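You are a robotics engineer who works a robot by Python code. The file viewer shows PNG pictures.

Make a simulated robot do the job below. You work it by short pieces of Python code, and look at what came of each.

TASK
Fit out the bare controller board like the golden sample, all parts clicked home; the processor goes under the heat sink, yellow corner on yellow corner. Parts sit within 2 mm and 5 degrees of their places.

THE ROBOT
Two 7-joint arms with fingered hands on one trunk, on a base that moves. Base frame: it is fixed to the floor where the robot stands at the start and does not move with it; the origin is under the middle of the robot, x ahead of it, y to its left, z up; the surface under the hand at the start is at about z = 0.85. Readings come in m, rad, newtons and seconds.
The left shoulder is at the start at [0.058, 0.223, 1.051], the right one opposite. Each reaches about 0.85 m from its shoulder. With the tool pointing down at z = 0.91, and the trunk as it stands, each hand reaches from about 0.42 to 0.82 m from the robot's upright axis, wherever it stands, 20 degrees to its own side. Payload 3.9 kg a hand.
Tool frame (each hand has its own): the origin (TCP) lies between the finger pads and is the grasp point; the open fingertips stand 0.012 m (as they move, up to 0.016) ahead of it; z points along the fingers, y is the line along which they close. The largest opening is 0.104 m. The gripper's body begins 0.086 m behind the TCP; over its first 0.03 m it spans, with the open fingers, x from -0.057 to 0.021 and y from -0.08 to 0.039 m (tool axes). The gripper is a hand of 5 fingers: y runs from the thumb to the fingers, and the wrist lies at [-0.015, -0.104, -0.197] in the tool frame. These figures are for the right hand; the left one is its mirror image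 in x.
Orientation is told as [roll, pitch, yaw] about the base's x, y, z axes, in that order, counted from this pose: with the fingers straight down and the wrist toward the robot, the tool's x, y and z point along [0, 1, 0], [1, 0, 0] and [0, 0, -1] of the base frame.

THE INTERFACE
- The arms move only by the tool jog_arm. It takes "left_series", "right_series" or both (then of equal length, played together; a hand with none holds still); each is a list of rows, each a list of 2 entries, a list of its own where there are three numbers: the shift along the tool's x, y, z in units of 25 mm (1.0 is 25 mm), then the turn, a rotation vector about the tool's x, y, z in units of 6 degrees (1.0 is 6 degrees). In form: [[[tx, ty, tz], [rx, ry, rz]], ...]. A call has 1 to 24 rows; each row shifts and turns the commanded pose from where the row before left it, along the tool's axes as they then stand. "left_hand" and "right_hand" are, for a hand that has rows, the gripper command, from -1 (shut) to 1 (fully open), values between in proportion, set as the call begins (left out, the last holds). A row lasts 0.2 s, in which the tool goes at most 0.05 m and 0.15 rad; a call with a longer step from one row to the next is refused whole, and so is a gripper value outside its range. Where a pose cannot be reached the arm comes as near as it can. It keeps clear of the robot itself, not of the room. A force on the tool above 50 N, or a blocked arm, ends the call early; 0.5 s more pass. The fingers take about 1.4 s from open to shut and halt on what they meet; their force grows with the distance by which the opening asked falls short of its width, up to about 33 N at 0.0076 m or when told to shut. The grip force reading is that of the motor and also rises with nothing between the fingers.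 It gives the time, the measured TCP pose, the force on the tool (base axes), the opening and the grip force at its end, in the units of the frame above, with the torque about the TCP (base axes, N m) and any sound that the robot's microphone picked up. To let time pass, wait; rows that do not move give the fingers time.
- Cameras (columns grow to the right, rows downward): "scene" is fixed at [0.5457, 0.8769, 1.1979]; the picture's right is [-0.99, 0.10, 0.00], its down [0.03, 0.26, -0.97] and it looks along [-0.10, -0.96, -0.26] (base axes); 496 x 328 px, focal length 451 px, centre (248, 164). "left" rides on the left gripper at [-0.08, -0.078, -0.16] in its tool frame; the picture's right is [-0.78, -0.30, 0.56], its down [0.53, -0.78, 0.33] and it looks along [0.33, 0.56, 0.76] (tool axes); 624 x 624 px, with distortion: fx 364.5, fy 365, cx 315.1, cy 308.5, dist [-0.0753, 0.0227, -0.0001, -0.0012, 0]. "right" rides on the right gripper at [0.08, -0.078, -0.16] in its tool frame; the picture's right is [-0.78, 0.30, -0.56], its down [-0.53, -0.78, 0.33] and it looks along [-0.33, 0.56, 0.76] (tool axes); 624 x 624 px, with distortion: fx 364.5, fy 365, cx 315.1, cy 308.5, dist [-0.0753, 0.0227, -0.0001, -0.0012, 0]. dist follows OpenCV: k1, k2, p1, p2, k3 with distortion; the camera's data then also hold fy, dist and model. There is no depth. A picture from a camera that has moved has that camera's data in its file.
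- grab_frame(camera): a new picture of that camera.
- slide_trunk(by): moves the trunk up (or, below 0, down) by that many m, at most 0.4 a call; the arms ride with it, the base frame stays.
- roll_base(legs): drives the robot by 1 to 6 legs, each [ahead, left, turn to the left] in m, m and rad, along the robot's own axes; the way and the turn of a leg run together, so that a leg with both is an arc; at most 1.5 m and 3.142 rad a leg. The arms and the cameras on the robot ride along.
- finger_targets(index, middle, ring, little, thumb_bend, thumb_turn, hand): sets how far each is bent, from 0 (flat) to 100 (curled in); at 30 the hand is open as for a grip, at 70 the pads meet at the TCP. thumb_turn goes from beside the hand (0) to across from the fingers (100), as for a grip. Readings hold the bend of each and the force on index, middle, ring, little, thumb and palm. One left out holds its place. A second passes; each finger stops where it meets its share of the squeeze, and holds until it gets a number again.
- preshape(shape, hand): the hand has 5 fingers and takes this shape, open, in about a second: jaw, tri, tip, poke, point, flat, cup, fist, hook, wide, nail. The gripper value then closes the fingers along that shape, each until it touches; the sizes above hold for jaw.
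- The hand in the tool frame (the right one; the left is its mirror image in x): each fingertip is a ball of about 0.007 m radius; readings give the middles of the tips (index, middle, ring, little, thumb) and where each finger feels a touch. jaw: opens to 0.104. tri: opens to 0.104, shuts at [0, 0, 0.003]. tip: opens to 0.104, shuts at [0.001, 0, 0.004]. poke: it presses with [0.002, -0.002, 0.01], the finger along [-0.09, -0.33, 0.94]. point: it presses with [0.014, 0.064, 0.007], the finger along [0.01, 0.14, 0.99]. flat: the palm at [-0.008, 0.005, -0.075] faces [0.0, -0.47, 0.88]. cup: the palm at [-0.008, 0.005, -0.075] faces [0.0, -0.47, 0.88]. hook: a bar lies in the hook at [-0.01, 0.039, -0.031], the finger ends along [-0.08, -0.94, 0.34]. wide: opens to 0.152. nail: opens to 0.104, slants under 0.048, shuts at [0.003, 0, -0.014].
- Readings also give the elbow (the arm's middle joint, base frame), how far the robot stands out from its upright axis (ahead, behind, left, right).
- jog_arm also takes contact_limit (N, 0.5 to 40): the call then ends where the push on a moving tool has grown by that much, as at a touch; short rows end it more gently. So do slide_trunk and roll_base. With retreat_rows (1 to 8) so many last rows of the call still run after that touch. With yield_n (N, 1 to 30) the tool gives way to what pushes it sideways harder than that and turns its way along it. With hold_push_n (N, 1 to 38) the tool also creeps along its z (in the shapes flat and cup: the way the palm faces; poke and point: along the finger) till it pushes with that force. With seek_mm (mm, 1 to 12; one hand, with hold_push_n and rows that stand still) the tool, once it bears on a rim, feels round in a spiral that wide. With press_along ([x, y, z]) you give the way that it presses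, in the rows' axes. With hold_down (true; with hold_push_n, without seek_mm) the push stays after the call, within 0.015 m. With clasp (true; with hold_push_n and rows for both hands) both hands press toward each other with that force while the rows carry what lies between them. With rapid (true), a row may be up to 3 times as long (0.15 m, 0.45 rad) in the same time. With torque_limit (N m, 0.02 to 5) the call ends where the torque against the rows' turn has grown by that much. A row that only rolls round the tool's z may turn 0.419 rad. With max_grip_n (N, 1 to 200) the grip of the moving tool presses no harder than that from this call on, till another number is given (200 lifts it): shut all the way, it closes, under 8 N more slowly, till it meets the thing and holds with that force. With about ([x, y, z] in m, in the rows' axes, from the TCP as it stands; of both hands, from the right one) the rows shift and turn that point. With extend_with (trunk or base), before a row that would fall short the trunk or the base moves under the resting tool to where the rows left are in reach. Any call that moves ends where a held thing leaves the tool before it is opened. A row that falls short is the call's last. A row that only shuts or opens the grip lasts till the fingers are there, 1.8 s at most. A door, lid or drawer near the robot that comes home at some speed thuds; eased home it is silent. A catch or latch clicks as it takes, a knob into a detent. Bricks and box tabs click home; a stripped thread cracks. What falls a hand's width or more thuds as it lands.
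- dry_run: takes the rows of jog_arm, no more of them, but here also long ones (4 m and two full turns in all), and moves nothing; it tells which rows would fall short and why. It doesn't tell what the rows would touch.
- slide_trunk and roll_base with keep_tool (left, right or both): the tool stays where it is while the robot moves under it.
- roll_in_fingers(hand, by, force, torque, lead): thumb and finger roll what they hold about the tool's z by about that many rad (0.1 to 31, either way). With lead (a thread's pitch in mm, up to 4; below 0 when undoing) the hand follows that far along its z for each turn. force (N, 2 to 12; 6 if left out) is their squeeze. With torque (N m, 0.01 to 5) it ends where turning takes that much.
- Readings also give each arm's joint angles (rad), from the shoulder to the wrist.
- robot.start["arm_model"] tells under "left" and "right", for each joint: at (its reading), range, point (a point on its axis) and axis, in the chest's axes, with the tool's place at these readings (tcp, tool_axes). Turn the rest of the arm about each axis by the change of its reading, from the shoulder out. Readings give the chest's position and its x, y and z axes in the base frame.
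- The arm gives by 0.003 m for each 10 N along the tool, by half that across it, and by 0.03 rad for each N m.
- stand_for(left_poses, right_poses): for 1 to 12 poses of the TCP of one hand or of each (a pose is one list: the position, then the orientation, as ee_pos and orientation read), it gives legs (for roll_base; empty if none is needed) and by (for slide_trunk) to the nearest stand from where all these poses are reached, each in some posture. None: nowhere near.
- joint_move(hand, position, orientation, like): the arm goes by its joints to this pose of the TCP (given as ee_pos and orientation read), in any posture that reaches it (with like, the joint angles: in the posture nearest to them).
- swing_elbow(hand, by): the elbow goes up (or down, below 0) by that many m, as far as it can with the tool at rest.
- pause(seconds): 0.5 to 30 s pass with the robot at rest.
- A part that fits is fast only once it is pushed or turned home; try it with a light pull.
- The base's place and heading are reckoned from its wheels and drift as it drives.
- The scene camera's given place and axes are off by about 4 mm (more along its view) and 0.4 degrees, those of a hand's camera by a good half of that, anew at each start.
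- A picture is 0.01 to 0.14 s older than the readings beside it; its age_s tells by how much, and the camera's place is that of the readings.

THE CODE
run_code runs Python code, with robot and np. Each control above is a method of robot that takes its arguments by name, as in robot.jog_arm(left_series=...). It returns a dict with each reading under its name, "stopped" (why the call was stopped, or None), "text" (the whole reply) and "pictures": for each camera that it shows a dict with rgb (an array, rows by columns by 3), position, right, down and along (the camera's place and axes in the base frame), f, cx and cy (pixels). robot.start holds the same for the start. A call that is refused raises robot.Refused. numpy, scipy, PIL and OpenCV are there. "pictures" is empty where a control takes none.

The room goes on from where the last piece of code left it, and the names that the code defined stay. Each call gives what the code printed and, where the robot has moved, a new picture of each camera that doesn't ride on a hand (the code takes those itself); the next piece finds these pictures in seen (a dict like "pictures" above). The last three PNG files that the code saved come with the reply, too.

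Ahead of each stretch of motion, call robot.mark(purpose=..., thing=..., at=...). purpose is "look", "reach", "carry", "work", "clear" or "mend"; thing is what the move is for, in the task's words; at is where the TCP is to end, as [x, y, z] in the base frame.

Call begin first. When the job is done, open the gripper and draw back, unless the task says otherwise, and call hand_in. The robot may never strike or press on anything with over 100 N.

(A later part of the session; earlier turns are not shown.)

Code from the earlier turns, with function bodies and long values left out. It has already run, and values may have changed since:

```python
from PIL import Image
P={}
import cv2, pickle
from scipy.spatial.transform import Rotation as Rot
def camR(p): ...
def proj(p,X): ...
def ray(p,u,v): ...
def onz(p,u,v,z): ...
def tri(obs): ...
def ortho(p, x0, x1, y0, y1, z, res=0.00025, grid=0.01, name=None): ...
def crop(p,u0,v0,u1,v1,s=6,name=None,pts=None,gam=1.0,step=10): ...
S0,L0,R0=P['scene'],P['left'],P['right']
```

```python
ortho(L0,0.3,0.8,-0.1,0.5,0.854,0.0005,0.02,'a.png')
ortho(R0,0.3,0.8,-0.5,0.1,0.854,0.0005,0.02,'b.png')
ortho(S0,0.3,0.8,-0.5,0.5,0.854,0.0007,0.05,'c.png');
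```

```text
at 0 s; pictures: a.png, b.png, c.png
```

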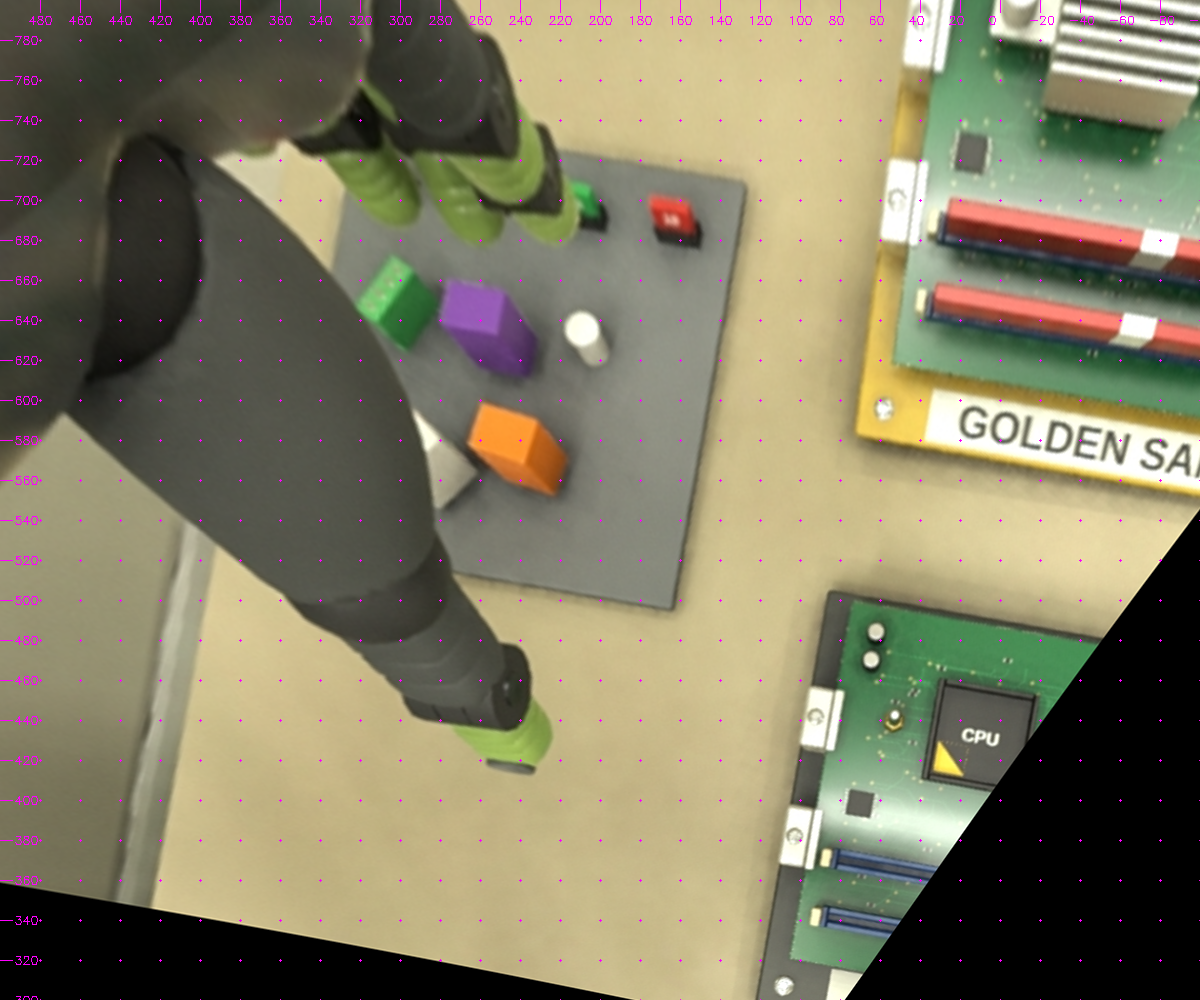

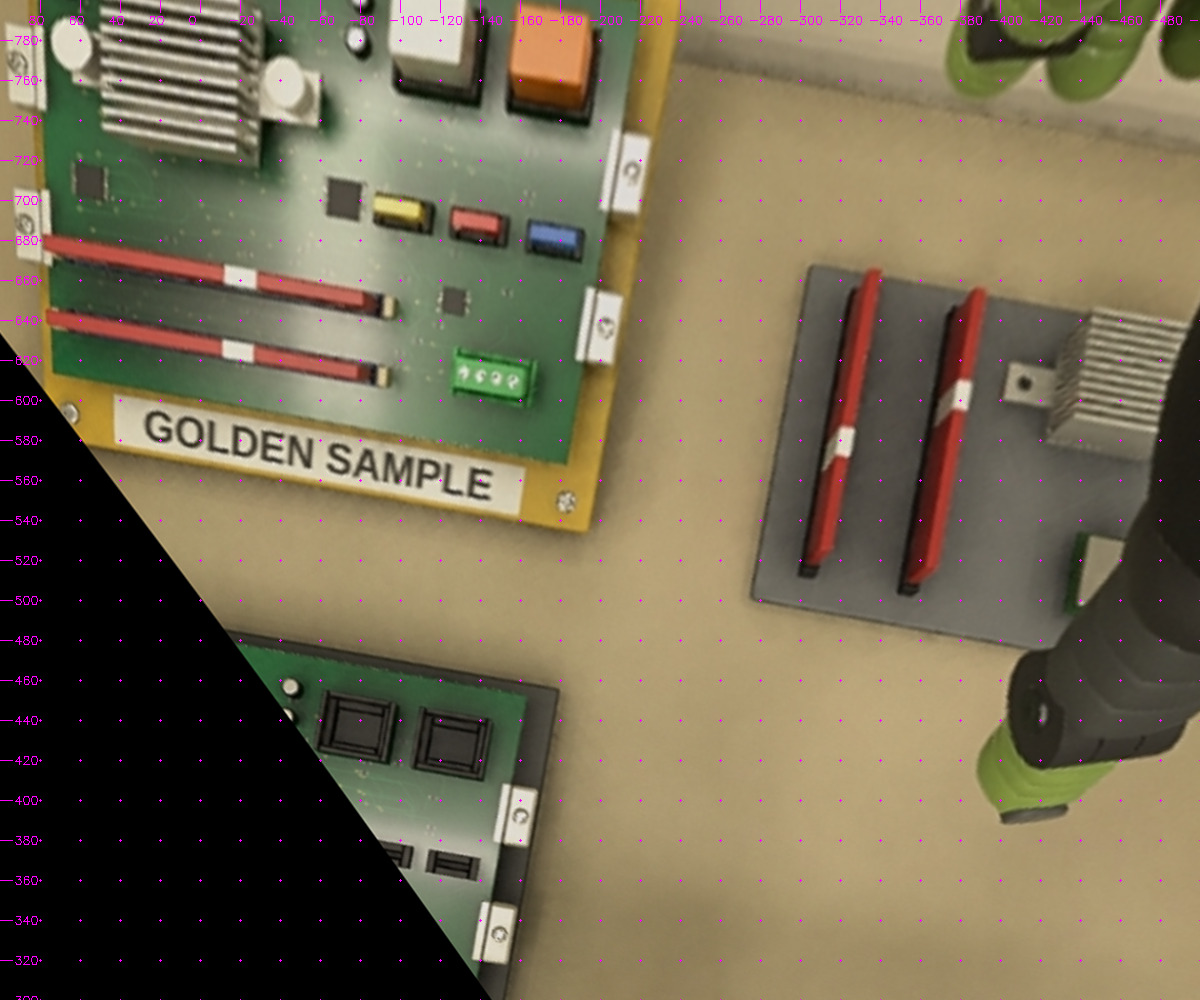

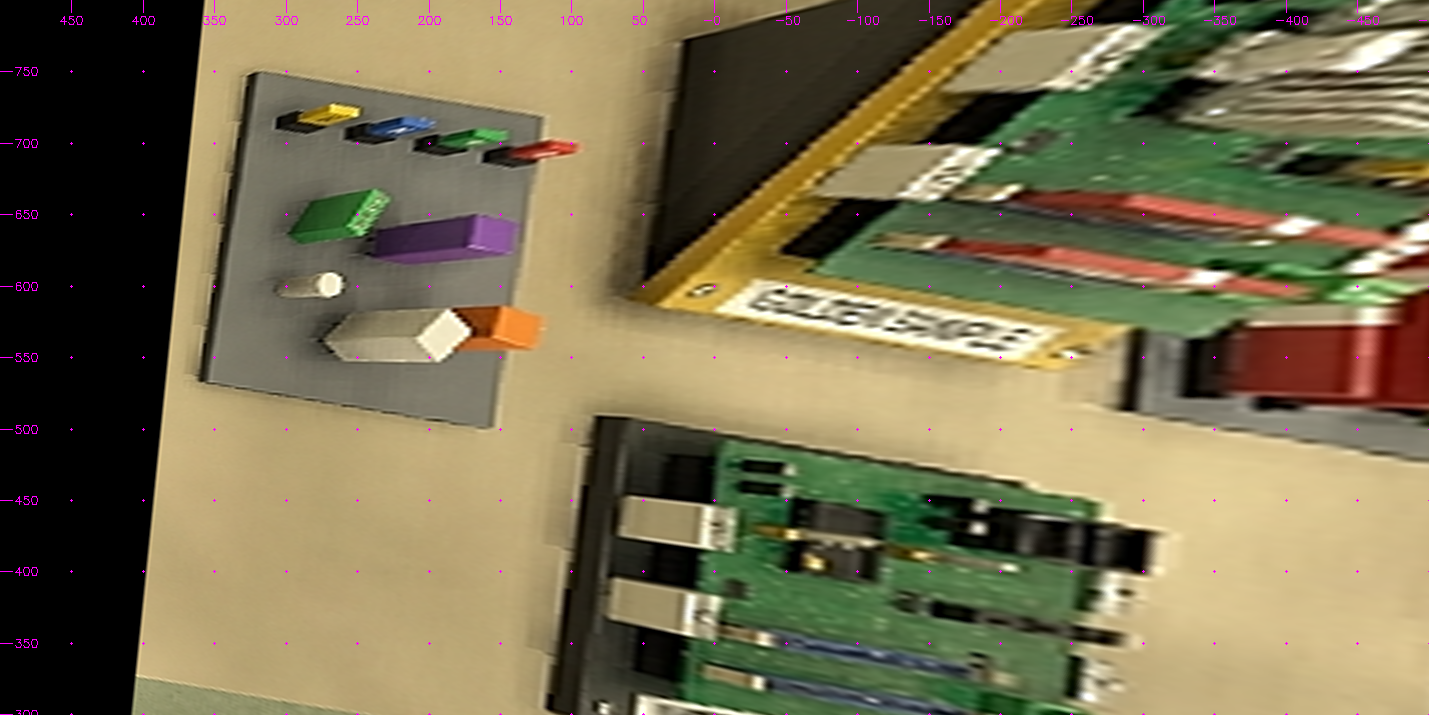

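```python
print('pcb far-left',tri([(L0,483,350),(S0,230.5,213)]))
print('pcb near-left',tri([(L0,566.5,565.5),(S0,319.3,215)]))
print('pcb far-right',tri([(R0,106.5,388.5),(S0,240.5,177)]))
print('stud L top',tri([(L0,537.3,392.3),(S0,258.7,195)]))
print('tray corner',tri([(L0,406.5,397.5),(S0,232.3,246.8)]))
print('tray corner',tri([(L0,361.5,240),(S0,107.5,243.5)]))
print('r tray corner',tri([(R0,205.3,394.5),(S0,216.3,174.5)]))
# arm model
AM=robot.start['arm_model']
R00=np.array([[0,1,0],[1,0,0],[0,0,-1]],float).T
def ori2R(o): return Rot.from_euler('xyz',o).as_matrix()@R00
def R2ori(R): return Rot.from_matrix(R@R00.T).as_euler('xyz')
def fk(h,q,chest=None):
    m=AM[h]; R=np.eye(3); t=np.zeros(3); pts=[]; axs=[]
    for i in range(7):
        a=np.array(m['axis'][i]); a/=np.linalg.norm(a); p=np.array(m['point'][i])
        pts.append(R@p+t); axs.append(R@a)
        Ri=Rot.from_rotvec(a*(q[i]-m['at'][i])).as_matrix()
        t=R@(p-Ri@p)+t; R=R@Ri
    X=R@np.array(m['tcp'])+t; Rt=R@np.array(m['tool_axes']).T
    cp,cR=chest if chest is not None else CH
    return cR@X+cp, cR@Rt, np.array(pts)@cR.T+cp, np.array(axs)@cR.T
st=robot.start
CH=(np.array(st['chest position']),np.array(st['chest axes']).T)
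for h in ['left','right']:
    X,R,pts,ax=fk(h,st[h+'_joint angles']); print(h,X,R2ori(R),st[h+'_ee_pos']); print(pts)
crop(R0,0,290,140,540,5,'a.png');
crop(L0,240,230,420,440,6,'b.png');
```

```text
pcb far-left (array([0.4941, 0.0715, 0.8831]), [array([-1.4, -3.2]), array([1.6, 0.5])])
pcb near-left (array([0.3289, 0.1008, 0.8853]), [array([-1.7, -4.6]), array([ 1.5, -0.2])])
pcb far-right (array([ 0.4523, -0.1642,  0.8832]), [array([ 3.4, -4. ]), array([2.2, 0.4])])
stud L top (array([0.4374, 0.0535, 0.9116]), [array([-1.9, -4.5]), array([1.8, 0.3])])
tray corner (array([0.4971, 0.1629, 0.8564]), [array([-1. , -2.9]), array([1.8, 0.4])])
tray corner (array([0.7139, 0.1267, 0.8537]), [array([-1.8, -3.2]), array([2.3, 1.7])])
r tray corner (array([ 0.507 , -0.2754,  0.8577]), [array([ 2.8, -3.8]), array([2.2, 0.7])])
left [0.4604 0.1412 1.0702] [-0.0002 -0.0011 -0.001 ] [0.4619, 0.1407, 1.0686]
[[0.058  0.153  1.0507]
 [0.058  0.2225 1.0507]
 [0.1371 0.2802 1.0592]
 [0.3296 0.4021 1.092 ]
 [0.3502 0.327  1.1529]
 [0.3558 0.1563 1.2673]
 [0.389  0.1563 1.2234]]
right [ 0.4389 -0.244   1.1945] [ 0.0005 -0.0002 -0.0001] [0.4409, -0.2431, 1.1927]
[[ 0.058  -0.1541  1.0507]
 [ 0.058  -0.2236  1.0507]
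 [ 0.116  -0.2962  1.0828]
 [ 0.2574 -0.454   1.1728]
 [ 0.2906 -0.4003  1.2488]
 [ 0.3345 -0.2591  1.3916]
 [ 0.3676 -0.2591  1.3477]]
at 0 s; pictures: a.png, b.png
```

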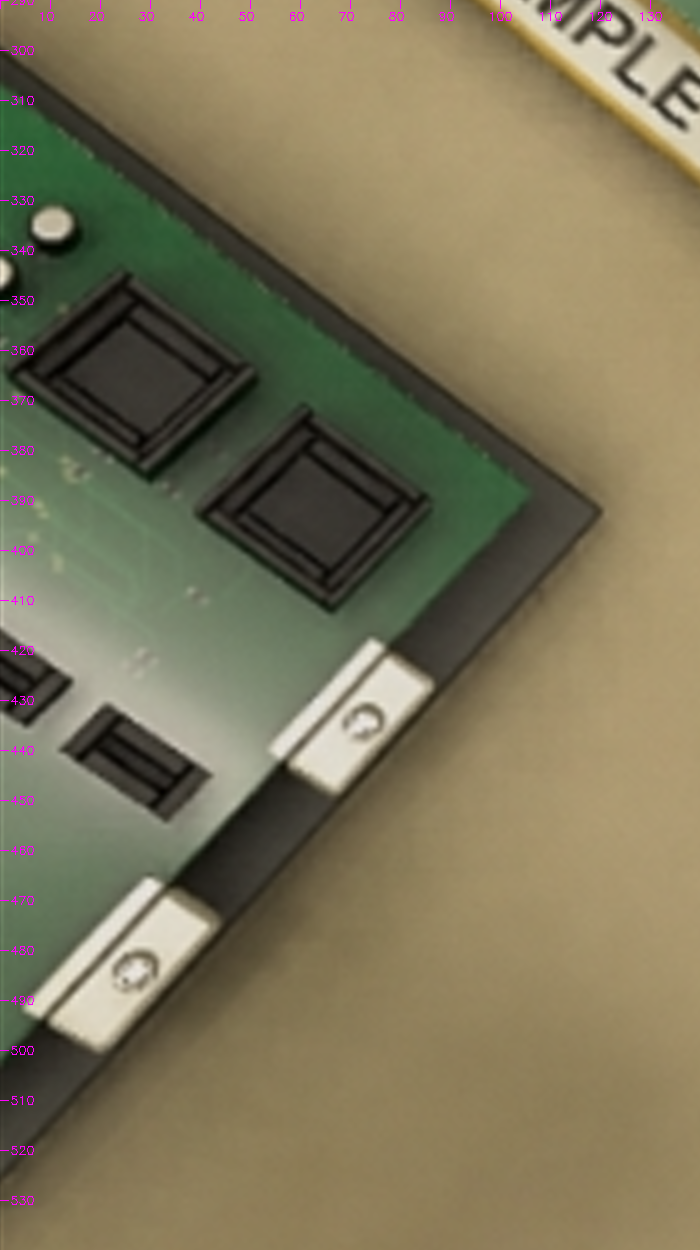

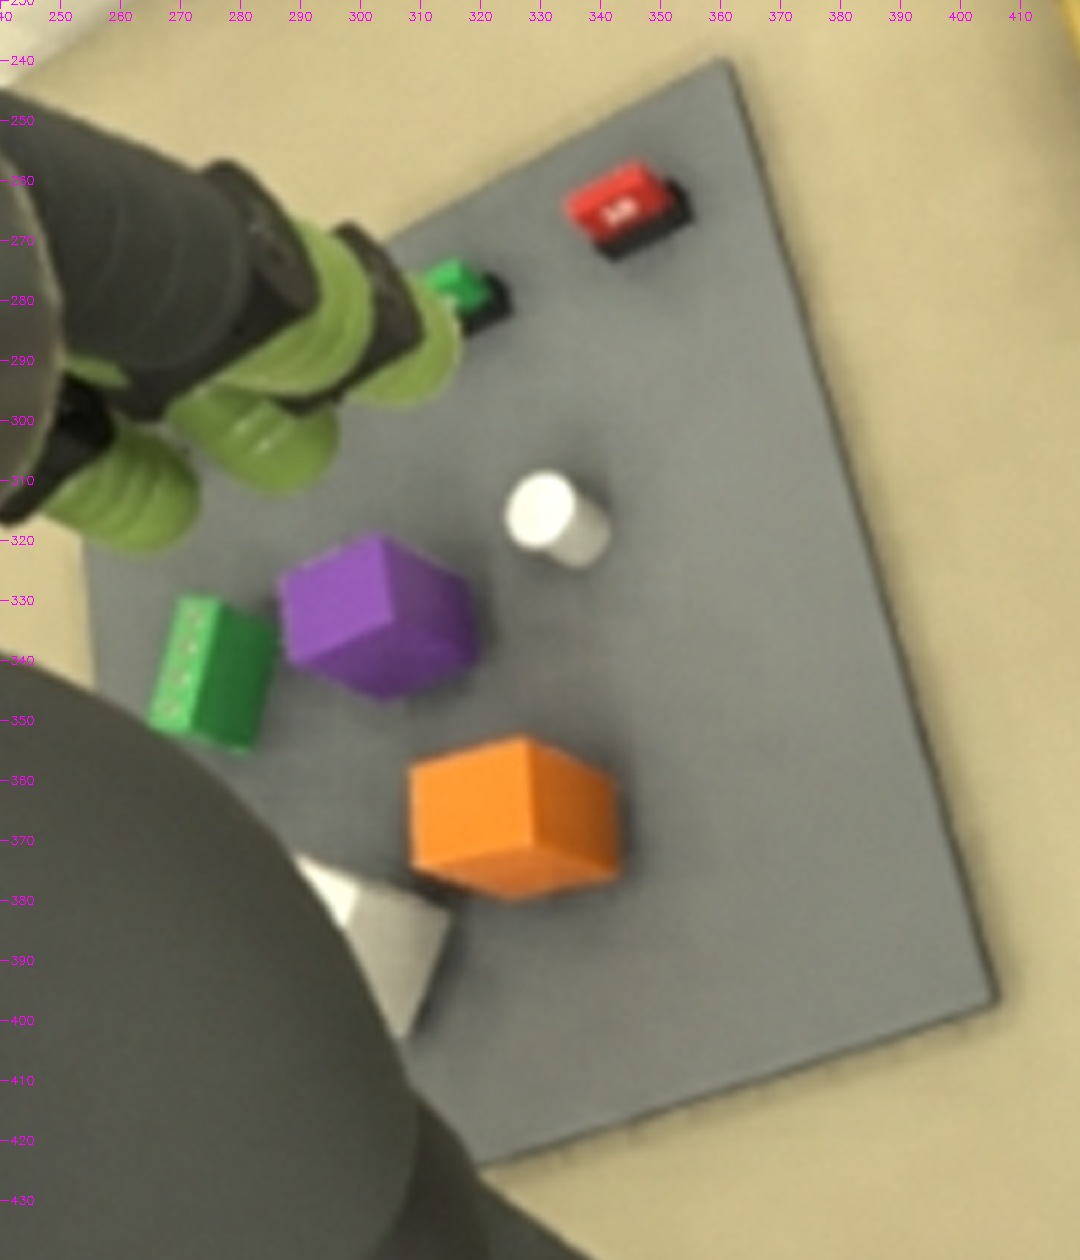

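```python
D=np.deg2rad
yb=D(-10)
def pose(x,y,z,yaw): return [x,y,z,0,0,D(yaw)]
Lp=[pose(0.688,0.16,0.875,-10),pose(0.705,0.255,0.875,-10),pose(0.715,0.30,0.875,-10),pose(0.565,0.23,0.885,-10),pose(0.645,0.29,0.875,-50),
    pose(0.435,-0.083,0.915,-10),pose(0.427,-0.128,0.915,-10),pose(0.368,-0.127,0.90,-10),pose(0.31,-0.11,0.905,-10),pose(0.31,-0.11,0.96,-10),pose(0.437,0.053,0.92,-10)]
Rp=[pose(0.585,-0.315,0.88,-100),pose(0.575,-0.365,0.88,80),pose(0.51,-0.46,0.865,-10),pose(0.60,-0.455,0.875,-10),pose(0.43,0.01,0.895,-10),pose(0.357,0.02,0.905,-10),pose(0.33,0.015,0.905,-10),pose(0.33,0.015,0.96,-10)]
print(robot.stand_for(left_poses=Lp,right_poses=Rp))
print(robot.stand_for(left_poses=Lp))
print(robot.stand_for(right_poses=Rp))
for p in Lp: print('L',np.round(p,3),robot.stand_for(left_poses=[p])['text'])
for p in Rp: print('R',np.round(p,3),robot.stand_for(right_poses=[p])['text'])
```

```text
{'stopped': None, 'text': 'legs: [[0.075, 0.0, 0.0]]\nby: 0.1', 'legs': [[0.075, 0.0, 0.0]], 'by': 0.1, 'pictures': {}}
{'stopped': None, 'text': 'legs: [[0.0, 0.0, -0.262]]\nby: 0.0', 'legs': [[0.0, 0.0, -0.262]], 'by': 0.0, 'pictures': {}}
{'stopped': None, 'text': 'legs: [[0.075, -0.075, 0.0]]\nby: 0.1', 'legs': [[0.075, -0.075, 0.0]], 'by': 0.1, 'pictures': {}}
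L [ 0.688  0.16   0.875  0.     0.    -0.175] legs: []
by: -0.1
L [ 0.705  0.255  0.875  0.     0.    -0.175] legs: [[0.075, 0.0, 0.0]]
by: 0.0
L [ 0.715  0.3    0.875  0.     0.    -0.175] legs: [[0.075, 0.0, 0.0]]
by: 0.0
L [ 0.565  0.23   0.885  0.     0.    -0.175] legs: []
by: 0.0
L [ 0.645  0.29   0.875  0.     0.    -0.873] legs: [[0.075, 0.0, 0.0]]
by: 0.0
L [ 0.435 -0.083  0.915  0.     0.    -0.175] legs: []
by: 0.0
L [ 0.427 -0.128  0.915  0.     0.    -0.175] legs: []
by: 0.0
L [ 0.368 -0.127  0.9    0.     0.    -0.175] legs: []
by: 0.0
L [ 0.31  -0.11   0.905  0.     0.    -0.175] legs: []
by: 0.0
L [ 0.31  -0.11   0.96   0.     0.    -0.175] legs: []
by: 0.0
L [ 0.437  0.053  0.92   0.     0.    -0.175] legs: []
by: 0.0
R [ 0.585 -0.315  0.88   0.     0.    -1.745] legs: []
by: -0.1
R [ 0.575 -0.365  0.88   0.     0.     1.396] legs: [[0.075, 0.0, 0.0]]
by: 0.0
R [ 0.51  -0.46   0.865  0.     0.    -0.175] legs: []
by: 0.0
R [ 0.6   -0.455  0.875  0.     0.    -0.175] legs: []
by: 0.0
R [ 0.43   0.01   0.895  0.     0.    -0.175] legs: []
by: 0.0
R [ 0.357  0.02   0.905  0.     0.    -0.175] legs: []
by: 0.0
R [ 0.33   0.015  0.905  0.     0.    -0.175] legs: []
by: 0.0
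R [ 0.33   0.015  0.96   0.     0.    -0.175] legs: []
by: 0.0
at 0 s; pictures: scene
```

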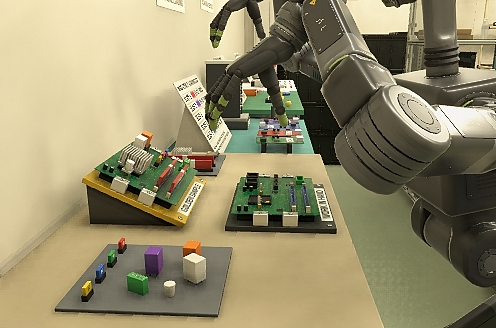

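```python
from scipy.optimize import least_squares
def ik(h,X,R,q0,chest=None,w=0.002,marg=0.0):
    rg=np.array(AM[h]['range']); lo=rg[:,0]+marg; hi=rg[:,1]-marg
    q0=np.clip(q0,lo+1e-4,hi-1e-4)
    def f(q):
        x,r,_,_=fk(h,q,chest)
        return np.r_[x-X,0.2*Rot.from_matrix(r@R.T).as_rotvec(),w*(q-q0)]
    s=least_squares(f,q0,bounds=(lo,hi),max_nfev=60)
    return s.x,np.linalg.norm(s.fun[:3]),np.linalg.norm(s.fun[3:6])/0.2
def rows_between(X0,R0,X1,R1,step=0.045,rstep=0.14,n=None):
    rv=Rot.from_matrix(R0.T@R1).as_rotvec()
    if n is None: n=max(1,int(np.ceil(max(np.linalg.norm(X1-X0)/step,np.linalg.norm(rv)/rstep))))
    rows=[];R=R0.copy()
    for i in range(n):
        d=R.T@(X1-X0)/n
        rows.append([list(d/0.025),list(rv/n/D(6))]); R=R@Rot.from_rotvec(rv/n).as_matrix()
    return rows
def dry(h,poses,r=None):
    r=r or st
    X=np.array(r[h+'_ee_pos']);R=ori2R(r[h+'_orientation']);rows=[]
    for p in poses:
        X1=np.array(p[:3]);R1=ori2R(p[3:]); rows+=rows_between(X,R,X1,R1,n=1); X,R=X1,R1
    return robot.dry_run(**{h+'_series':rows})['text']
for p in Lp:
    q,e,er=ik('left',np.array(p[:3]),ori2R(p[3:]),np.array(st['left_joint angles']))
    print('L',np.round(p,3),q,round(e,4),round(er,3)); print('    ',dry('left',[p]))
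for p in Rp:
    q,e,er=ik('right',np.array(p[:3]),ori2R(p[3:]),np.array(st['right_joint angles']))
    print('R',np.round(p,3),q,round(e,4),round(er,3)); print('    ',dry('right',[p]))
```

```text
L [ 0.688  0.16   0.875  0.     0.    -0.175] [ 1.542   0.507  -1.1477  1.2707  0.9845 -1.261   0.5272] 0.0 0.0
     every row is in reach
left fingertips at the last pose, as now bent (base frame): [[0.744, 0.145, 0.874], [0.747, 0.162, 0.873], [0.751, 0.178, 0.877], [0.751, 0.194, 0.896], [0.629, 0.171, 0.874]]
L [ 0.705  0.255  0.875  0.     0.    -0.175] [ 1.5251  0.616  -1.0753  1.1472  1.0771 -1.2055  0.2813] 0.0 0.0
     every row is in reach
left fingertips at the last pose, as now bent (base frame): [[0.761, 0.24, 0.874], [0.764, 0.257, 0.873], [0.768, 0.273, 0.877], [0.768, 0.289, 0.895], [0.646, 0.266, 0.874]]
L [ 0.715  0.3    0.875  0.     0.    -0.175] [ 1.5295  0.6356 -1.0393  1.0313  1.1241 -1.1817  0.1358] 0.0 0.0
     every row is in reach
left fingertips at the last pose, as now bent (base frame): [[0.771, 0.285, 0.874], [0.774, 0.302, 0.873], [0.778, 0.318, 0.877], [0.778, 0.334, 0.896], [0.656, 0.311, 0.874]]
L [ 0.565  0.23   0.885  0.     0.    -0.175] [ 1.4246  0.9166 -1.056   1.8568  1.0508 -1.3678  0.678 ] 0.0 0.0
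     every row is in reach
left fingertips at the last pose, as now bent (base frame): [[0.621, 0.215, 0.883], [0.624, 0.232, 0.882], [0.628, 0.248, 0.886], [0.628, 0.264, 0.905], [0.506, 0.241, 0.884]]
L [ 0.645  0.29   0.875  0.     0.    -0.873] [ 1.3904  0.7075 -0.7835  1.1252  1.446  -1.4001 -0.6165] 0.0 0.0
     every row is in reach
left fingertips at the last pose, as now bent (base frame): [[0.677, 0.243, 0.873], [0.691, 0.253, 0.872], [0.704, 0.263, 0.876], [0.714, 0.275, 0.895], [0.607, 0.336, 0.874]]
L [ 0.435 -0.083  0.915  0.     0.    -0.175] [ 1.6458  0.0998 -1.2874  1.9252  0.9062 -1.8406  1.4467] 0.0 0.0
     every row is in reach
left fingertips at the last pose, as now bent (base frame): [[0.49, -0.098, 0.914], [0.494, -0.081, 0.913], [0.498, -0.065, 0.917], [0.498, -0.049, 0.936], [0.376, -0.072, 0.914]]
L [ 0.427 -0.128  0.915  0.     0.    -0.175] [ 1.6707 -0.0345 -1.3183  1.812   0.8955 -1.835   1.4815] 0.0 0.0
     every row is in reach
left fingertips at the last pose, as now bent (base frame): [[0.482, -0.143, 0.914], [0.486, -0.126, 0.913], [0.49, -0.11, 0.917], [0.49, -0.094, 0.936], [0.368, -0.117, 0.914]]
L [ 0.368 -0.127  0.9    0.     0.    -0.175] [ 1.6402 -0.0804 -1.3509  1.9683  0.9009 -1.9429  1.652 ] 0.0 0.0
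     every row is in reach
left fingertips at the last pose, as now bent (base frame): [[0.423, -0.142, 0.899], [0.427, -0.125, 0.897], [0.431, -0.109, 0.901], [0.431, -0.093, 0.92], [0.309, -0.116, 0.899]]
L [ 0.31  -0.11   0.905  0.     0.    -0.175] [ 1.7219 -0.1102 -1.3809  2.1344  1.0404 -2.0069  1.8835] 0.0 0.0
     every row is in reach
left fingertips at the last pose, as now bent (base frame): [[0.365, -0.125, 0.903], [0.369, -0.108, 0.902], [0.373, -0.092, 0.906], [0.373, -0.076, 0.925], [0.251, -0.099, 0.904]]
L [ 0.31  -0.11   0.96   0.     0.    -0.175] [ 1.8674 -0.1088 -1.2724  2.0866  1.2013 -2.0071  1.8663] 0.0 0.0
     every row is in reach
left fingertips at the last pose, as now bent (base frame): [[0.365, -0.125, 0.958], [0.369, -0.108, 0.957], [0.373, -0.092, 0.961], [0.373, -0.076, 0.98], [0.251, -0.099, 0.959]]
L [ 0.437  0.053  0.92   0.     0.    -0.175] [ 1.5694  0.5179 -1.147   2.2173  0.9903 -1.8191  1.3022] 0.0 0.0
     every row is in reach
left fingertips at the last pose, as now bent (base frame): [[0.492, 0.038, 0.918], [0.496, 0.055, 0.917], [0.5, 0.071, 0.921], [0.5, 0.087, 0.94], [0.378, 0.064, 0.919]]
R [ 0.585 -0.315  0.88   0.     0.    -1.745] [ 1.8752  0.5746 -1.7241  1.2697 -1.8867  2.0071 -0.8056] 0.0 0.0
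     every row is in reach
right fingertips at the last pose, as now bent (base frame): [[0.581, -0.373, 0.879], [0.564, -0.371, 0.878], [0.547, -0.369, 0.882], [0.532, -0.364, 0.901], [0.595, -0.257, 0.88]]
R [ 0.575 -0.365  0.88   0.     0.     1.396] [ 2.4345  1.0362 -2.5656  1.9207 -2.0061  0.3948 -3.002 ] 0.0647 0.718
     right hand would fall short: row 1 (row 1: joint 7 at its end (1 is at the shoulder); short by 0.217 m and 0.838 rad; another posture of the arm reaches the last pose; with extend_with the robot looks for a place from which the rows are in reach)
right fingertips at the last pose, as now bent (base frame): [[0.579, -0.307, 0.879], [0.596, -0.309, 0.878], [0.613, -0.312, 0.882], [0.627, -0.317, 0.901], [0.565, -0.423, 0.88]]
R [ 0.51  -0.46   0.865  0.     0.    -0.175] [ 1.6816  1.4552 -1.4728  1.8237 -1.929   1.0688 -2.5124] 0.0 0.0
     every row is in reach
right fingertips at the last pose, as now bent (base frame): [[0.568, -0.464, 0.864], [0.566, -0.481, 0.863], [0.563, -0.498, 0.867], [0.559, -0.513, 0.886], [0.452, -0.45, 0.864]]
R [ 0.6   -0.455  0.875  0.     0.    -0.175] [ 1.6171  1.1774 -1.3368  1.4773 -1.9343  1.1145 -2.622 ] 0.0 0.0
     every row is in reach
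right fingertips at the last pose, as now bent (base frame): [[0.658, -0.459, 0.874], [0.656, -0.476, 0.873], [0.653, -0.493, 0.877], [0.649, -0.507, 0.896], [0.542, -0.445, 0.875]]
R [ 0.43   0.01   0.895  0.     0.    -0.175] [ 1.7291  0.2376 -1.4219  2.0608 -2.1338  1.9337 -1.3001] 0.0 0.0
     every row is in reach
right fingertips at the last pose, as now bent (base frame): [[0.488, 0.005, 0.894], [0.486, -0.011, 0.893], [0.483, -0.028, 0.897], [0.478, -0.043, 0.916], [0.371, 0.02, 0.895]]
R [ 0.357  0.02   0.905  0.     0.    -0.175] [ 1.8332  0.1376 -1.4502  2.2155 -1.9519  2.007  -1.0146] 0.0 0.0
     every row is in reach
right fingertips at the last pose, as now bent (base frame): [[0.415, 0.015, 0.904], [0.413, -0.002, 0.903], [0.41, -0.018, 0.907], [0.405, -0.033, 0.926], [0.298, 0.03, 0.904]]
R [ 0.33   0.015  0.905  0.     0.    -0.175] [ 1.8817  0.1122 -1.4665  2.2874 -1.8726  2.0071 -0.8946] 0.0 0.0
     every row is in reach
right fingertips at the last pose, as now bent (base frame): [[0.388, 0.01, 0.904], [0.386, -0.007, 0.903], [0.383, -0.023, 0.907], [0.378, -0.038, 0.926], [0.271, 0.025, 0.904]]
R [ 0.33   0.015  0.96   0.     0.    -0.175] [ 2.0152  0.1286 -1.3586  2.2358 -1.7131  2.0069 -0.9474] 0.0 0.0
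     every row is in reach
right fingertips at the last pose, as now bent (base frame): [[0.387, 0.01, 0.959], [0.385, -0.007, 0.958], [0.382, -0.023, 0.962], [0.378, -0.038, 0.981], [0.271, 0.025, 0.959]]
at 0 s; pictures: scene
```

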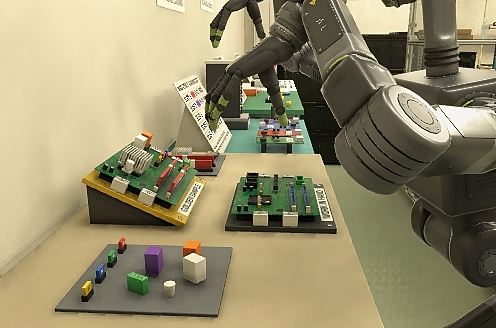

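```python
def grab(c,n=4):
    ps=[robot.grab_frame(camera=c) for i in range(n)]
    p=dict(ps[-1]['pictures'][c]); p['rgb']=np.mean([q['pictures'][c]['rgb'].astype(float) for q in ps],0).round().astype(np.uint8)
    p['cam']=c
    return p
r=robot.grab_frame(camera='right'); print(r.keys()); print(r['text'])
S0=grab('scene',8);R0=grab('right');L0=grab('left')
crop(S0,165,138,235,180,20,'a.png',step=5)
crop(R0,280,410,330,460,16,'b.png',step=5,gam=0.7)
print(onz(R0,307,423.5,0.858),onz(R0,295,446.5,0.858),onz(R0,309.5,426,0.868),onz(R0,299,446,0.868))
```

```text
dict_keys(['stopped', 'text', 'taken', 'pictures'])
taken
[ 0.5331 -0.4377  0.858 ] [ 0.4933 -0.4305  0.858 ] [ 0.5281 -0.4377  0.868 ] [ 0.494  -0.4312  0.868 ]
at 0 s; pictures: a.png, b.png
```

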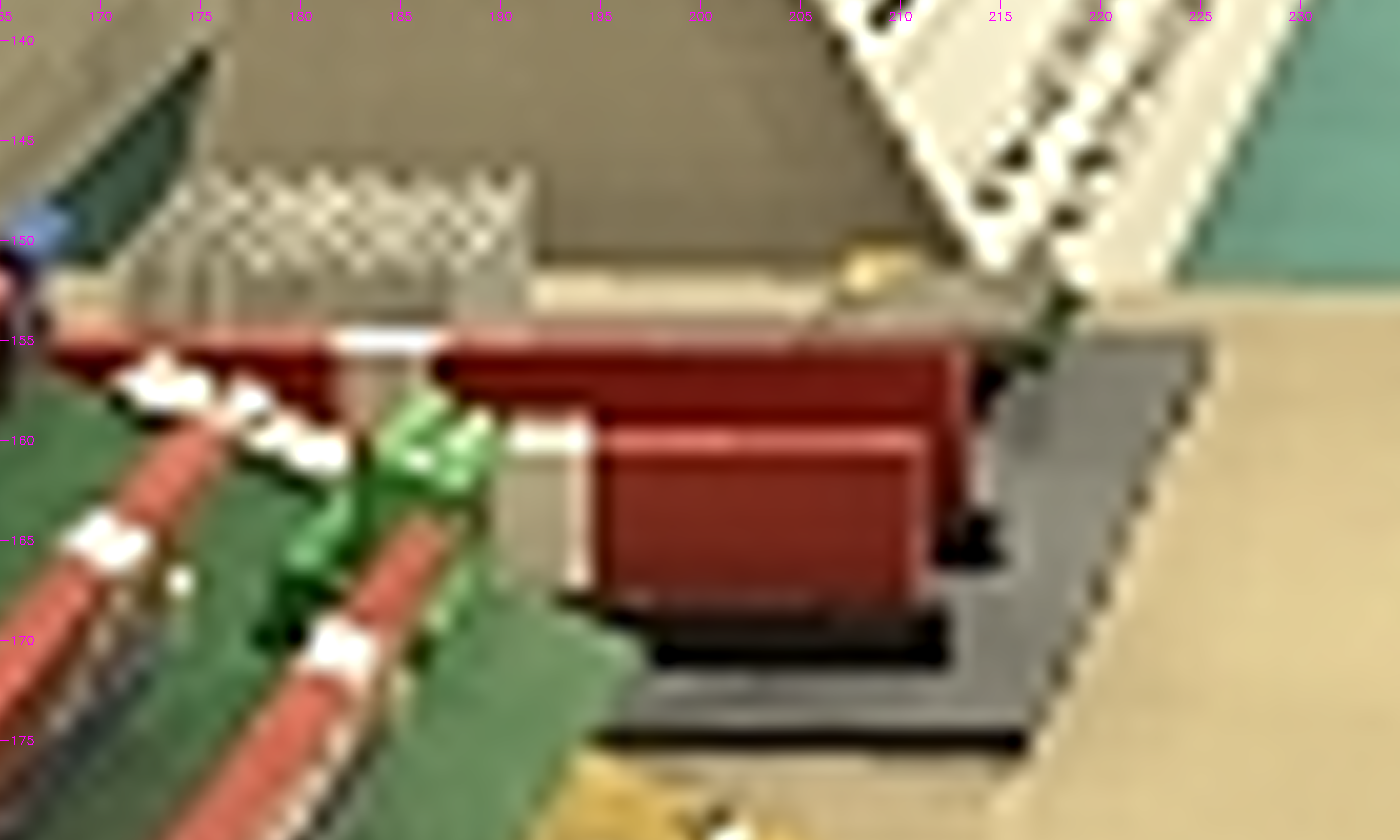

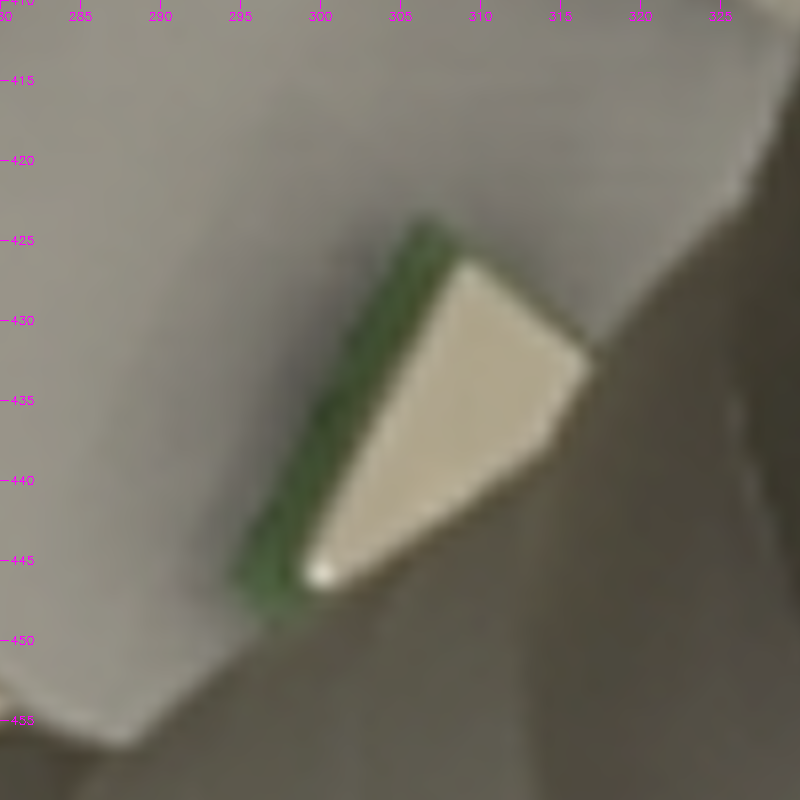

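```python
print('sign',onz(R0,361,497,0.85),onz(R0,495,598,0.85), tri([(R0,361,497),(S0,216,154)]))
def tip(t): return t.split('\n')[0]
A=[pose(0.51,-0.453,0.97,-10),pose(0.51,-0.453,0.865,-10),pose(0.51,-0.453,0.95,-10),pose(0.48,-0.3,0.97,-60),pose(0.45,-0.15,0.97,-120),pose(0.43,0.01,0.96,-190),pose(0.43,0.01,0.895,-190)]
print(tip(dry('right',A)))
A=[pose(0.51,-0.453,0.97,-10),pose(0.51,-0.453,0.865,-10),pose(0.51,-0.453,0.95,-10),pose(0.45,-0.15,0.97,-10),pose(0.43,0.01,0.96,80),pose(0.43,0.01,0.96,170),pose(0.43,0.01,0.895,170)]
print(tip(dry('right',A)))
A=[pose(0.51,-0.453,0.97,-100),pose(0.51,-0.453,0.865,-100),pose(0.51,-0.453,0.95,-100),pose(0.48,-0.2,0.97,-10),pose(0.43,0.01,0.96,80),pose(0.43,0.01,0.895,80)]
print(tip(dry('right',A)))
rng=np.random.default_rng(0)
def allik(h,p,n=25,marg=0.0):
    rg=np.array(AM[h]['range']); out=[]
    for i in range(n):
        q0=rng.uniform(rg[:,0],rg[:,1])
        q,e,er=ik(h,np.array(p[:3]),ori2R(p[3:]),q0,w=0.0003,marg=marg)
        if e<0.001 and er<0.01:
            out.append(np.r_[q,fk(h,q)[2][3],np.min(np.minimum(q-rg[:,0],rg[:,1]-q))])
    return np.array(sorted(out,key=lambda a:-a[-1]))
for p in [pose(0.43,0.01,0.895,-190),pose(0.43,0.01,0.895,80),pose(0.43,0.01,0.895,-100),pose(0.51,-0.453,0.865,-100),pose(0.51,-0.453,0.865,80),pose(0.575,-0.365,0.88,80)]:
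    print(np.round(p,3)); print(np.round(allik('right',p)[:6],2))
```

```text
sign [ 0.4699 -0.5802  0.85  ] [ 0.4025 -0.9609  0.85  ] (array([ 0.4889, -0.6003,  0.8317]), [array([ 4.2, -8.2]), array([4.3, 1.2])])
every row is in reach
right hand would fall short: row 5, 6, 7 (row 5: joint 7 at its end (1 is at the shoulder); short by 0.015 m and 0.14 rad; another posture of the arm reaches the last pose; with extend_with the robot looks for a place from which the rows are in reach)
right hand would fall short: row 5, 6 (row 5: joint 7 at its end (1 is at the shoulder); short by 0.023 m and 0.157 rad; another posture of the arm reaches the last pose; with extend_with the robot looks for a place from which the rows are in reach)
[ 0.43   0.01   0.895  0.     0.    -3.316]
[[ 2.21  0.03 -2.2   1.27 -0.32  1.53  1.    0.36 -0.22  1.19  0.36]
 [ 1.87  0.16 -1.64  1.27  2.34 -1.74 -1.81  0.38 -0.25  1.09  0.27]
 [ 2.26 -0.01 -2.3   1.27 -0.22  1.51  0.93  0.35 -0.2   1.2   0.26]
 [ 1.57  0.11 -1.16  1.27  1.97 -2.01 -1.63  0.38 -0.24  1.    0.  ]
 [ 1.57  0.11 -1.16  1.27  1.97 -2.01 -1.63  0.38 -0.24  1.    0.  ]]
[0.43  0.01  0.895 0.    0.    1.396]
[[ 1.63  0.55 -1.3   1.93  1.58 -1.15 -0.04  0.35 -0.38  1.02  0.58]
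 [ 2.14  0.53 -1.92  1.93  1.95 -0.69 -0.15  0.33 -0.37  1.16  0.58]
 [ 0.99  0.   -0.43  1.93 -2.16  2.01  2.86  0.31 -0.22  0.84  0.  ]
 [ 2.12  0.54 -1.9   1.93 -1.21  0.71  3.    0.33 -0.38  1.15  0.  ]
 [ 2.12  0.54 -1.9   1.93 -1.21  0.71  3.    0.33 -0.38  1.15  0.  ]
 [ 2.63  0.16 -2.56  1.93 -2.86 -0.36 -1.33  0.28 -0.27  1.29  0.  ]]
[ 0.43   0.01   0.895  0.     0.    -1.745]
[[ 2.09 -0.1  -1.87  1.4  -1.15  1.97 -0.    0.36 -0.17  1.16  0.04]
 [ 2.53 -0.38 -2.43  1.4  -0.58  1.54 -0.36  0.28 -0.09  1.25  0.02]
 [ 2.31 -0.2  -2.14  1.4   2.24 -1.75  3.    0.33 -0.14  1.21  0.  ]
 [ 2.31 -0.2  -2.14  1.4   2.24 -1.75  3.    0.33 -0.14  1.21  0.  ]]
[ 0.51  -0.453  0.865  0.     0.    -1.745]
[[-0.96  2.2   0.96  1.58  1.34 -1.76  2.28  0.25 -0.48  1.13  0.19]
 [ 2.1   0.97 -2.06  1.58 -1.86  1.82 -0.87  0.25 -0.48  1.11  0.19]
 [ 2.04  0.99 -1.96  1.58 -1.9   1.86 -0.89  0.25 -0.49  1.1   0.15]
 [ 2.02  0.99 -1.94  1.58 -1.91  1.87 -0.89  0.25 -0.49  1.1   0.14]
 [ 2.25 -0.31  2.3   1.58  0.31  0.73 -1.89  0.34 -0.14  1.19  0.09]
 [ 1.38 -0.39  1.01  1.58 -1.62 -1.46  0.66  0.35 -0.12  0.95  0.02]]
[ 0.51  -0.453  0.865  0.     0.     1.396]
[[ 1.69  1.16 -1.45  1.09  2.16 -1.56 -1.46  0.21 -0.52  1.05  0.45]
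 [ 2.09  1.12 -2.11  1.09  2.46 -1.42 -1.58  0.21 -0.51  1.09  0.4 ]
 [ 1.46  1.13 -1.07  1.09  2.   -1.65 -1.41  0.21 -0.51  1.02  0.36]
 [-0.74  2.23  0.28  1.09 -0.16  1.3   1.29  0.23 -0.48  1.16  0.33]
 [ 2.14  0.24  2.2   1.09  1.24  1.7   0.64  0.35 -0.32  1.16  0.3 ]
 [ 1.25  1.04 -0.65  1.09  1.78 -1.78 -1.36  0.22 -0.5   0.98  0.22]]
[ 0.575 -0.365  0.88   0.     0.     1.396]
[[ 1.79  0.93 -1.58  1.01  2.21 -1.46 -1.34  0.27 -0.47  1.06  0.55]
 [ 2.02  0.9  -2.02  1.01 -0.66  1.35  1.7   0.27 -0.47  1.1   0.54]
 [ 1.72  0.93 -1.44  1.01 -1.02  1.5   1.83  0.27 -0.47  1.05  0.51]
 [ 1.53  0.89 -1.05  1.01  1.89 -1.62 -1.25  0.28 -0.47  1.01  0.39]
 [ 1.33  0.75 -0.53  1.01 -1.61  1.82  1.92  0.29 -0.44  0.97  0.18]
 [-0.97  2.31  0.77  1.01 -0.4   1.28  1.58  0.27 -0.46  1.13  0.18]]
at 0 s; pictures: scene
```

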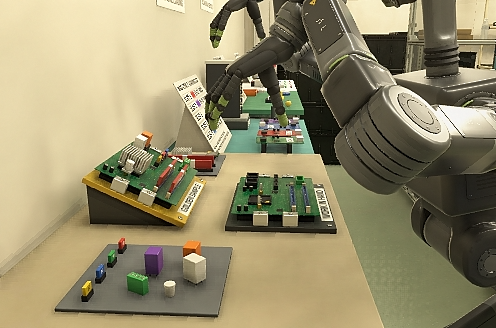

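```python
from scipy.spatial.transform import Slerp
last=dict(st)
def upd(r):
    for k,v in r.items():
        if k not in('pictures',): last[k]=v
    return r
def cur(h): return np.array(last[h+'_ee_pos'],float),ori2R(last[h+'_orientation'])
def show(r,h=None):
    print('stopped:',r['stopped'],'t',r.get('t'))
    for hh in ([h] if h else ['left','right']):
        print(hh,'pos',np.round(np.array(r[hh+'_ee_pos'])*1000,1),'ori',np.round(np.rad2deg(r[hh+'_orientation']),2),'F',r[hh+'_contact_force'],'M',r[hh+'_moment'],'w',r[hh+'_gripper_width'],'gf',r[hh+'_gripper_force'],'ff',r[hh+'_finger forces'])
    for k in r:
        if k not in st and k not in ('text','pictures'): print('  ',k,':',r[k])
def dense(X0,R0,poses,blend=0.5):
    Xs=[X0]+[np.array(p[:3],float) for p in poses]; Rs=[R0]+[ori2R(p[3:]) for p in poses]
    L=[0]
    for i in range(len(poses)):
        L.append(L[-1]+max(np.linalg.norm(Xs[i+1]-Xs[i])/0.05,Rot.from_matrix(Rs[i].T@Rs[i+1]).magnitude()/0.15,1e-3))
    L=np.array(L); ds=0.02; s=np.linspace(0,L[-1],max(int(L[-1]/ds),10)+1)
    Xd=np.stack([np.interp(s,L,np.array(Xs)[:,k]) for k in range(3)],1)
    Q=Slerp(L,Rot.from_matrix(Rs))(np.clip(s,0,L[-1])).as_quat()
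    for i in range(1,len(Q)):
        if Q[i]@Q[i-1]<0: Q[i]=-Q[i]
    k=int(blend/ds)
    if k>0 and len(poses)>1:
        def sm(A):
            o=A.copy()
            for i in range(len(A)):
                w=min(k,i,len(A)-1-i); o[i]=A[i-w:i+w+1].mean(0)
            return o
        Xd=sm(Xd);Q=sm(Q)
    return Xd,Rot.from_quat(Q)
def plan(h,poses,speed=0.9,n=None,blend=0.5,start=None):
    X0,R0=start or cur(h)
    Xd,Rd=dense(X0,R0,poses,blend)
    c=np.r_[0,np.cumsum(np.maximum(np.linalg.norm(np.diff(Xd,axis=0),axis=1)/0.05,(Rd[:-1].inv()*Rd[1:]).magnitude()/0.15)+1e-9)]
    def prof(n):
        w=np.ones(n)
        if n>=3: w[0]=0.55;w[-1]=0.45
        return w/w.sum()
    if n is None:
        n=1
        while c[-1]*prof(n).max()>speed: n+=1
    t=np.r_[0,np.cumsum(prof(n))]*c[-1]; t=np.clip(t,0,c[-1])
    Xp=np.stack([np.interp(t,c,Xd[:,k]) for k in range(3)],1); Rp=Slerp(c,Rd)(t).as_matrix()
    rows=[]
    for i in range(n):
        rows.append([(Rp[i].T@(Xp[i+1]-Xp[i])/0.025).tolist(),(Rot.from_matrix(Rp[i].T@Rp[i+1]).as_rotvec()/D(6)).tolist()])
    return rows
def go(left=None,right=None,lh=None,rh=None,speed=0.9,blend=0.5,check=True,only_dry=False,**kw):
    g={h:p for h,p in (('left',left),('right',right)) if p is not None}
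    n=max(len(plan(h,p,speed,blend=blend)) for h,p in g.items())
    rows={h:plan(h,p,speed,n,blend) for h,p in g.items()}
    if check and n<=24:
        t=robot.dry_run(**{h+'_series':v for h,v in rows.items()})['text']
        if only_dry or 'every row is in reach' not in t: print(n,'rows:',t); return None
    if only_dry: print(n,'rows'); return None
    for i in range(0,n,24):
        a={h+'_series':v[i:i+24] for h,v in rows.items()}
        if lh is not None: a['left_hand']=lh
        if rh is not None: a['right_hand']=rh
        r=upd(robot.jog_arm(**a,**kw))
        if r['stopped']: break
    show(r,list(g)[0] if len(g)==1 else None)
    return r
def gv(w): return w/0.104*2-1
PICS={'S0':S0,'L0':L0,'R0':R0}
for k,h in (('L0','left'),('R0','right')): PICS[k]['tcp']=cur(h)
def snap(h,key,n=3,save=None,s=2):
    p=grab(h,n)
    if h!='scene': p['tcp']=cur(h); p['tips']=np.array(last[h+'_fingertips'])
    PICS[key]=p
    if save: Image.fromarray(p['rgb']).resize((p['rgb'].shape[1]*s,p['rgb'].shape[0]*s),Image.LANCZOS).save(save)
    return p
robot.mark(purpose='reach',thing='processor',at=[0.50,-0.45,0.95])
r=upd(robot.preshape(shape='tri',hand='right')); print(r['right_fingertips'],r['right_bend'])
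r=go(right=[pose(0.50,-0.45,0.95,-10)],rh=gv(0.062))
print(r['right_fingertips'],r['right_joint angles'],r['chest position'])
snap('right','R1',save='a.png');
```

```text
[[0.0088, 0.0592, 0.0022], [-0.0089, 0.0594, 0.0039], [-0.0248, -0.0075, -0.0498], [-0.037, -0.0092, -0.0557], [0.0009, -0.0591, 0.0017]] [31.0, 30.0, 92.0, 92.0, 30.0, 97.0]
stopped: None t 3.8
right pos [ 499.3 -450.1  951.5] ori [ 0.23 -0.29 -9.63] F [-0.1, -0.3, 1.0] M [-0.01, -0.02, -0.02] w 0.0614 gf 0.1 ff [0.0, 0.0, 0.0, 0.1, 0.1, 0.0]
   right joints allow a turn about the tool's z of : [2.618, -0.175]
[[0.0081, 0.0382, 0.0035], [-0.0092, 0.0378, 0.0039], [-0.0257, -0.0076, -0.0552], [-0.0377, -0.0076, -0.0606], [-0.0002, -0.0389, 0.0023]] [1.874, 1.443, -1.401, 1.841, -1.82, 1.309, -2.56] [0.0186, -0.0012, 1.0564]
at 4 s; pictures: scene, a.png
```

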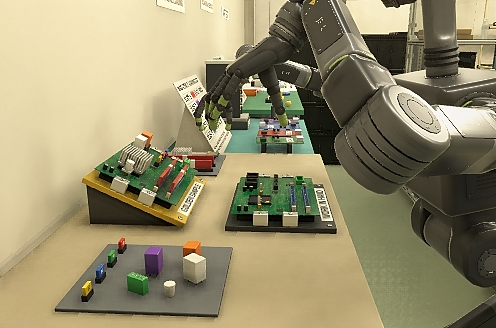

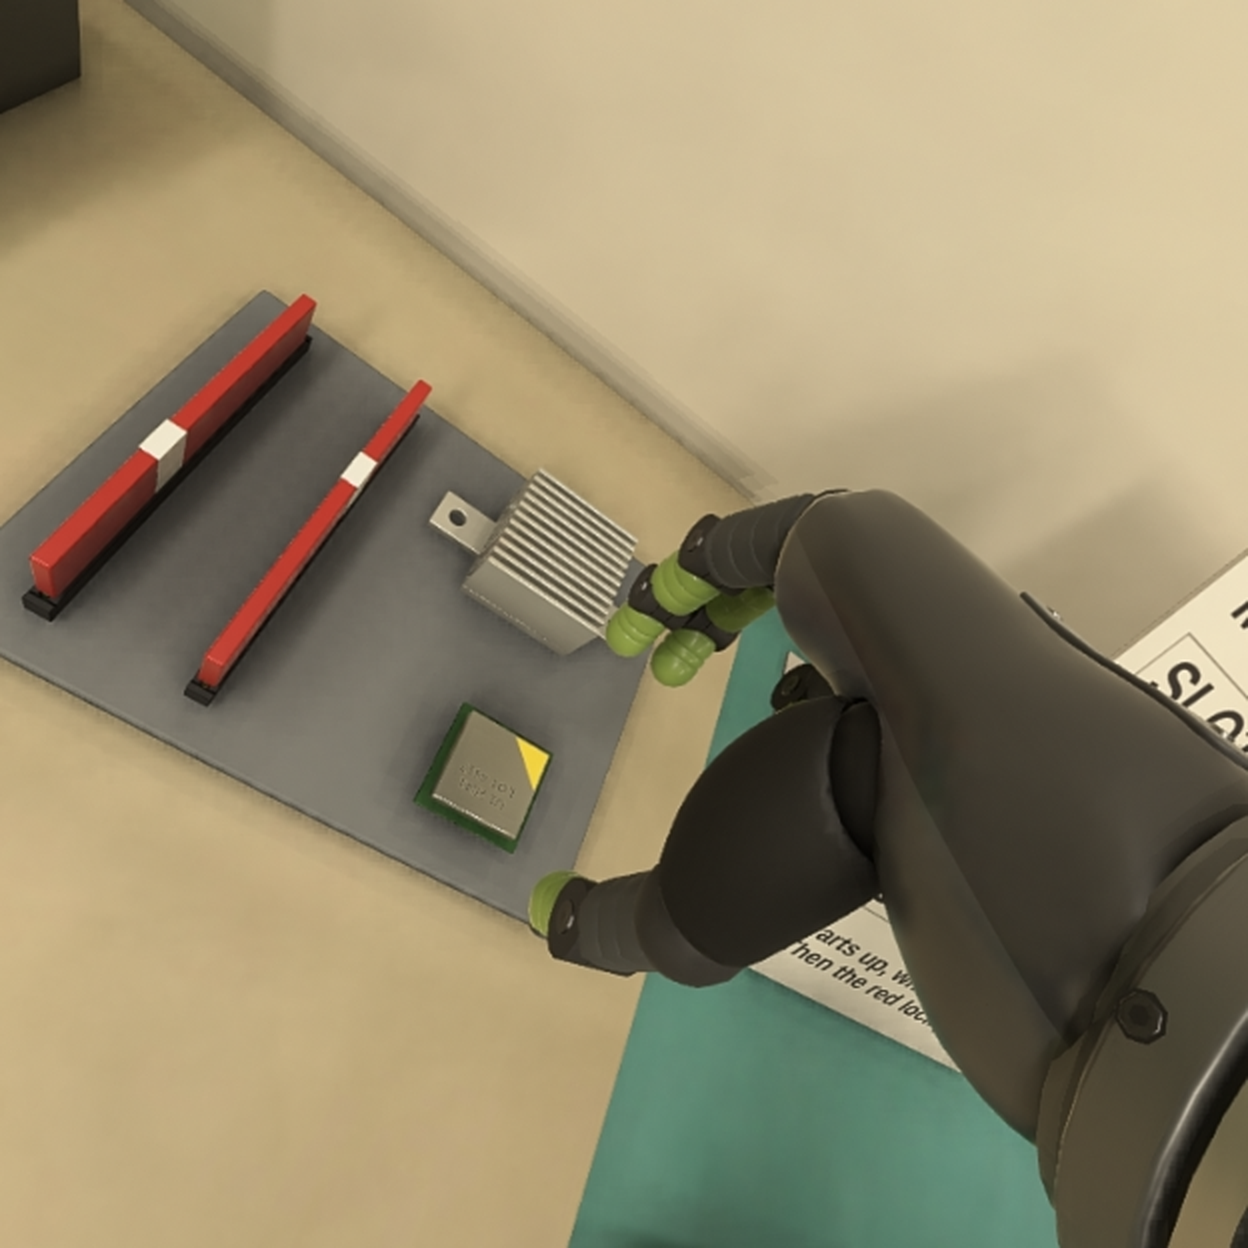

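```python
R1=PICS['R1']
crop(R1,195,340,290,435,12,'a.png',step=5)
crop(R1,205,225,345,350,9,'b.png',step=5)
crop(R1,0,135,230,360,6,'c.png',step=10);
```

```text
at 4 s; pictures: a.png, b.png, c.png
```

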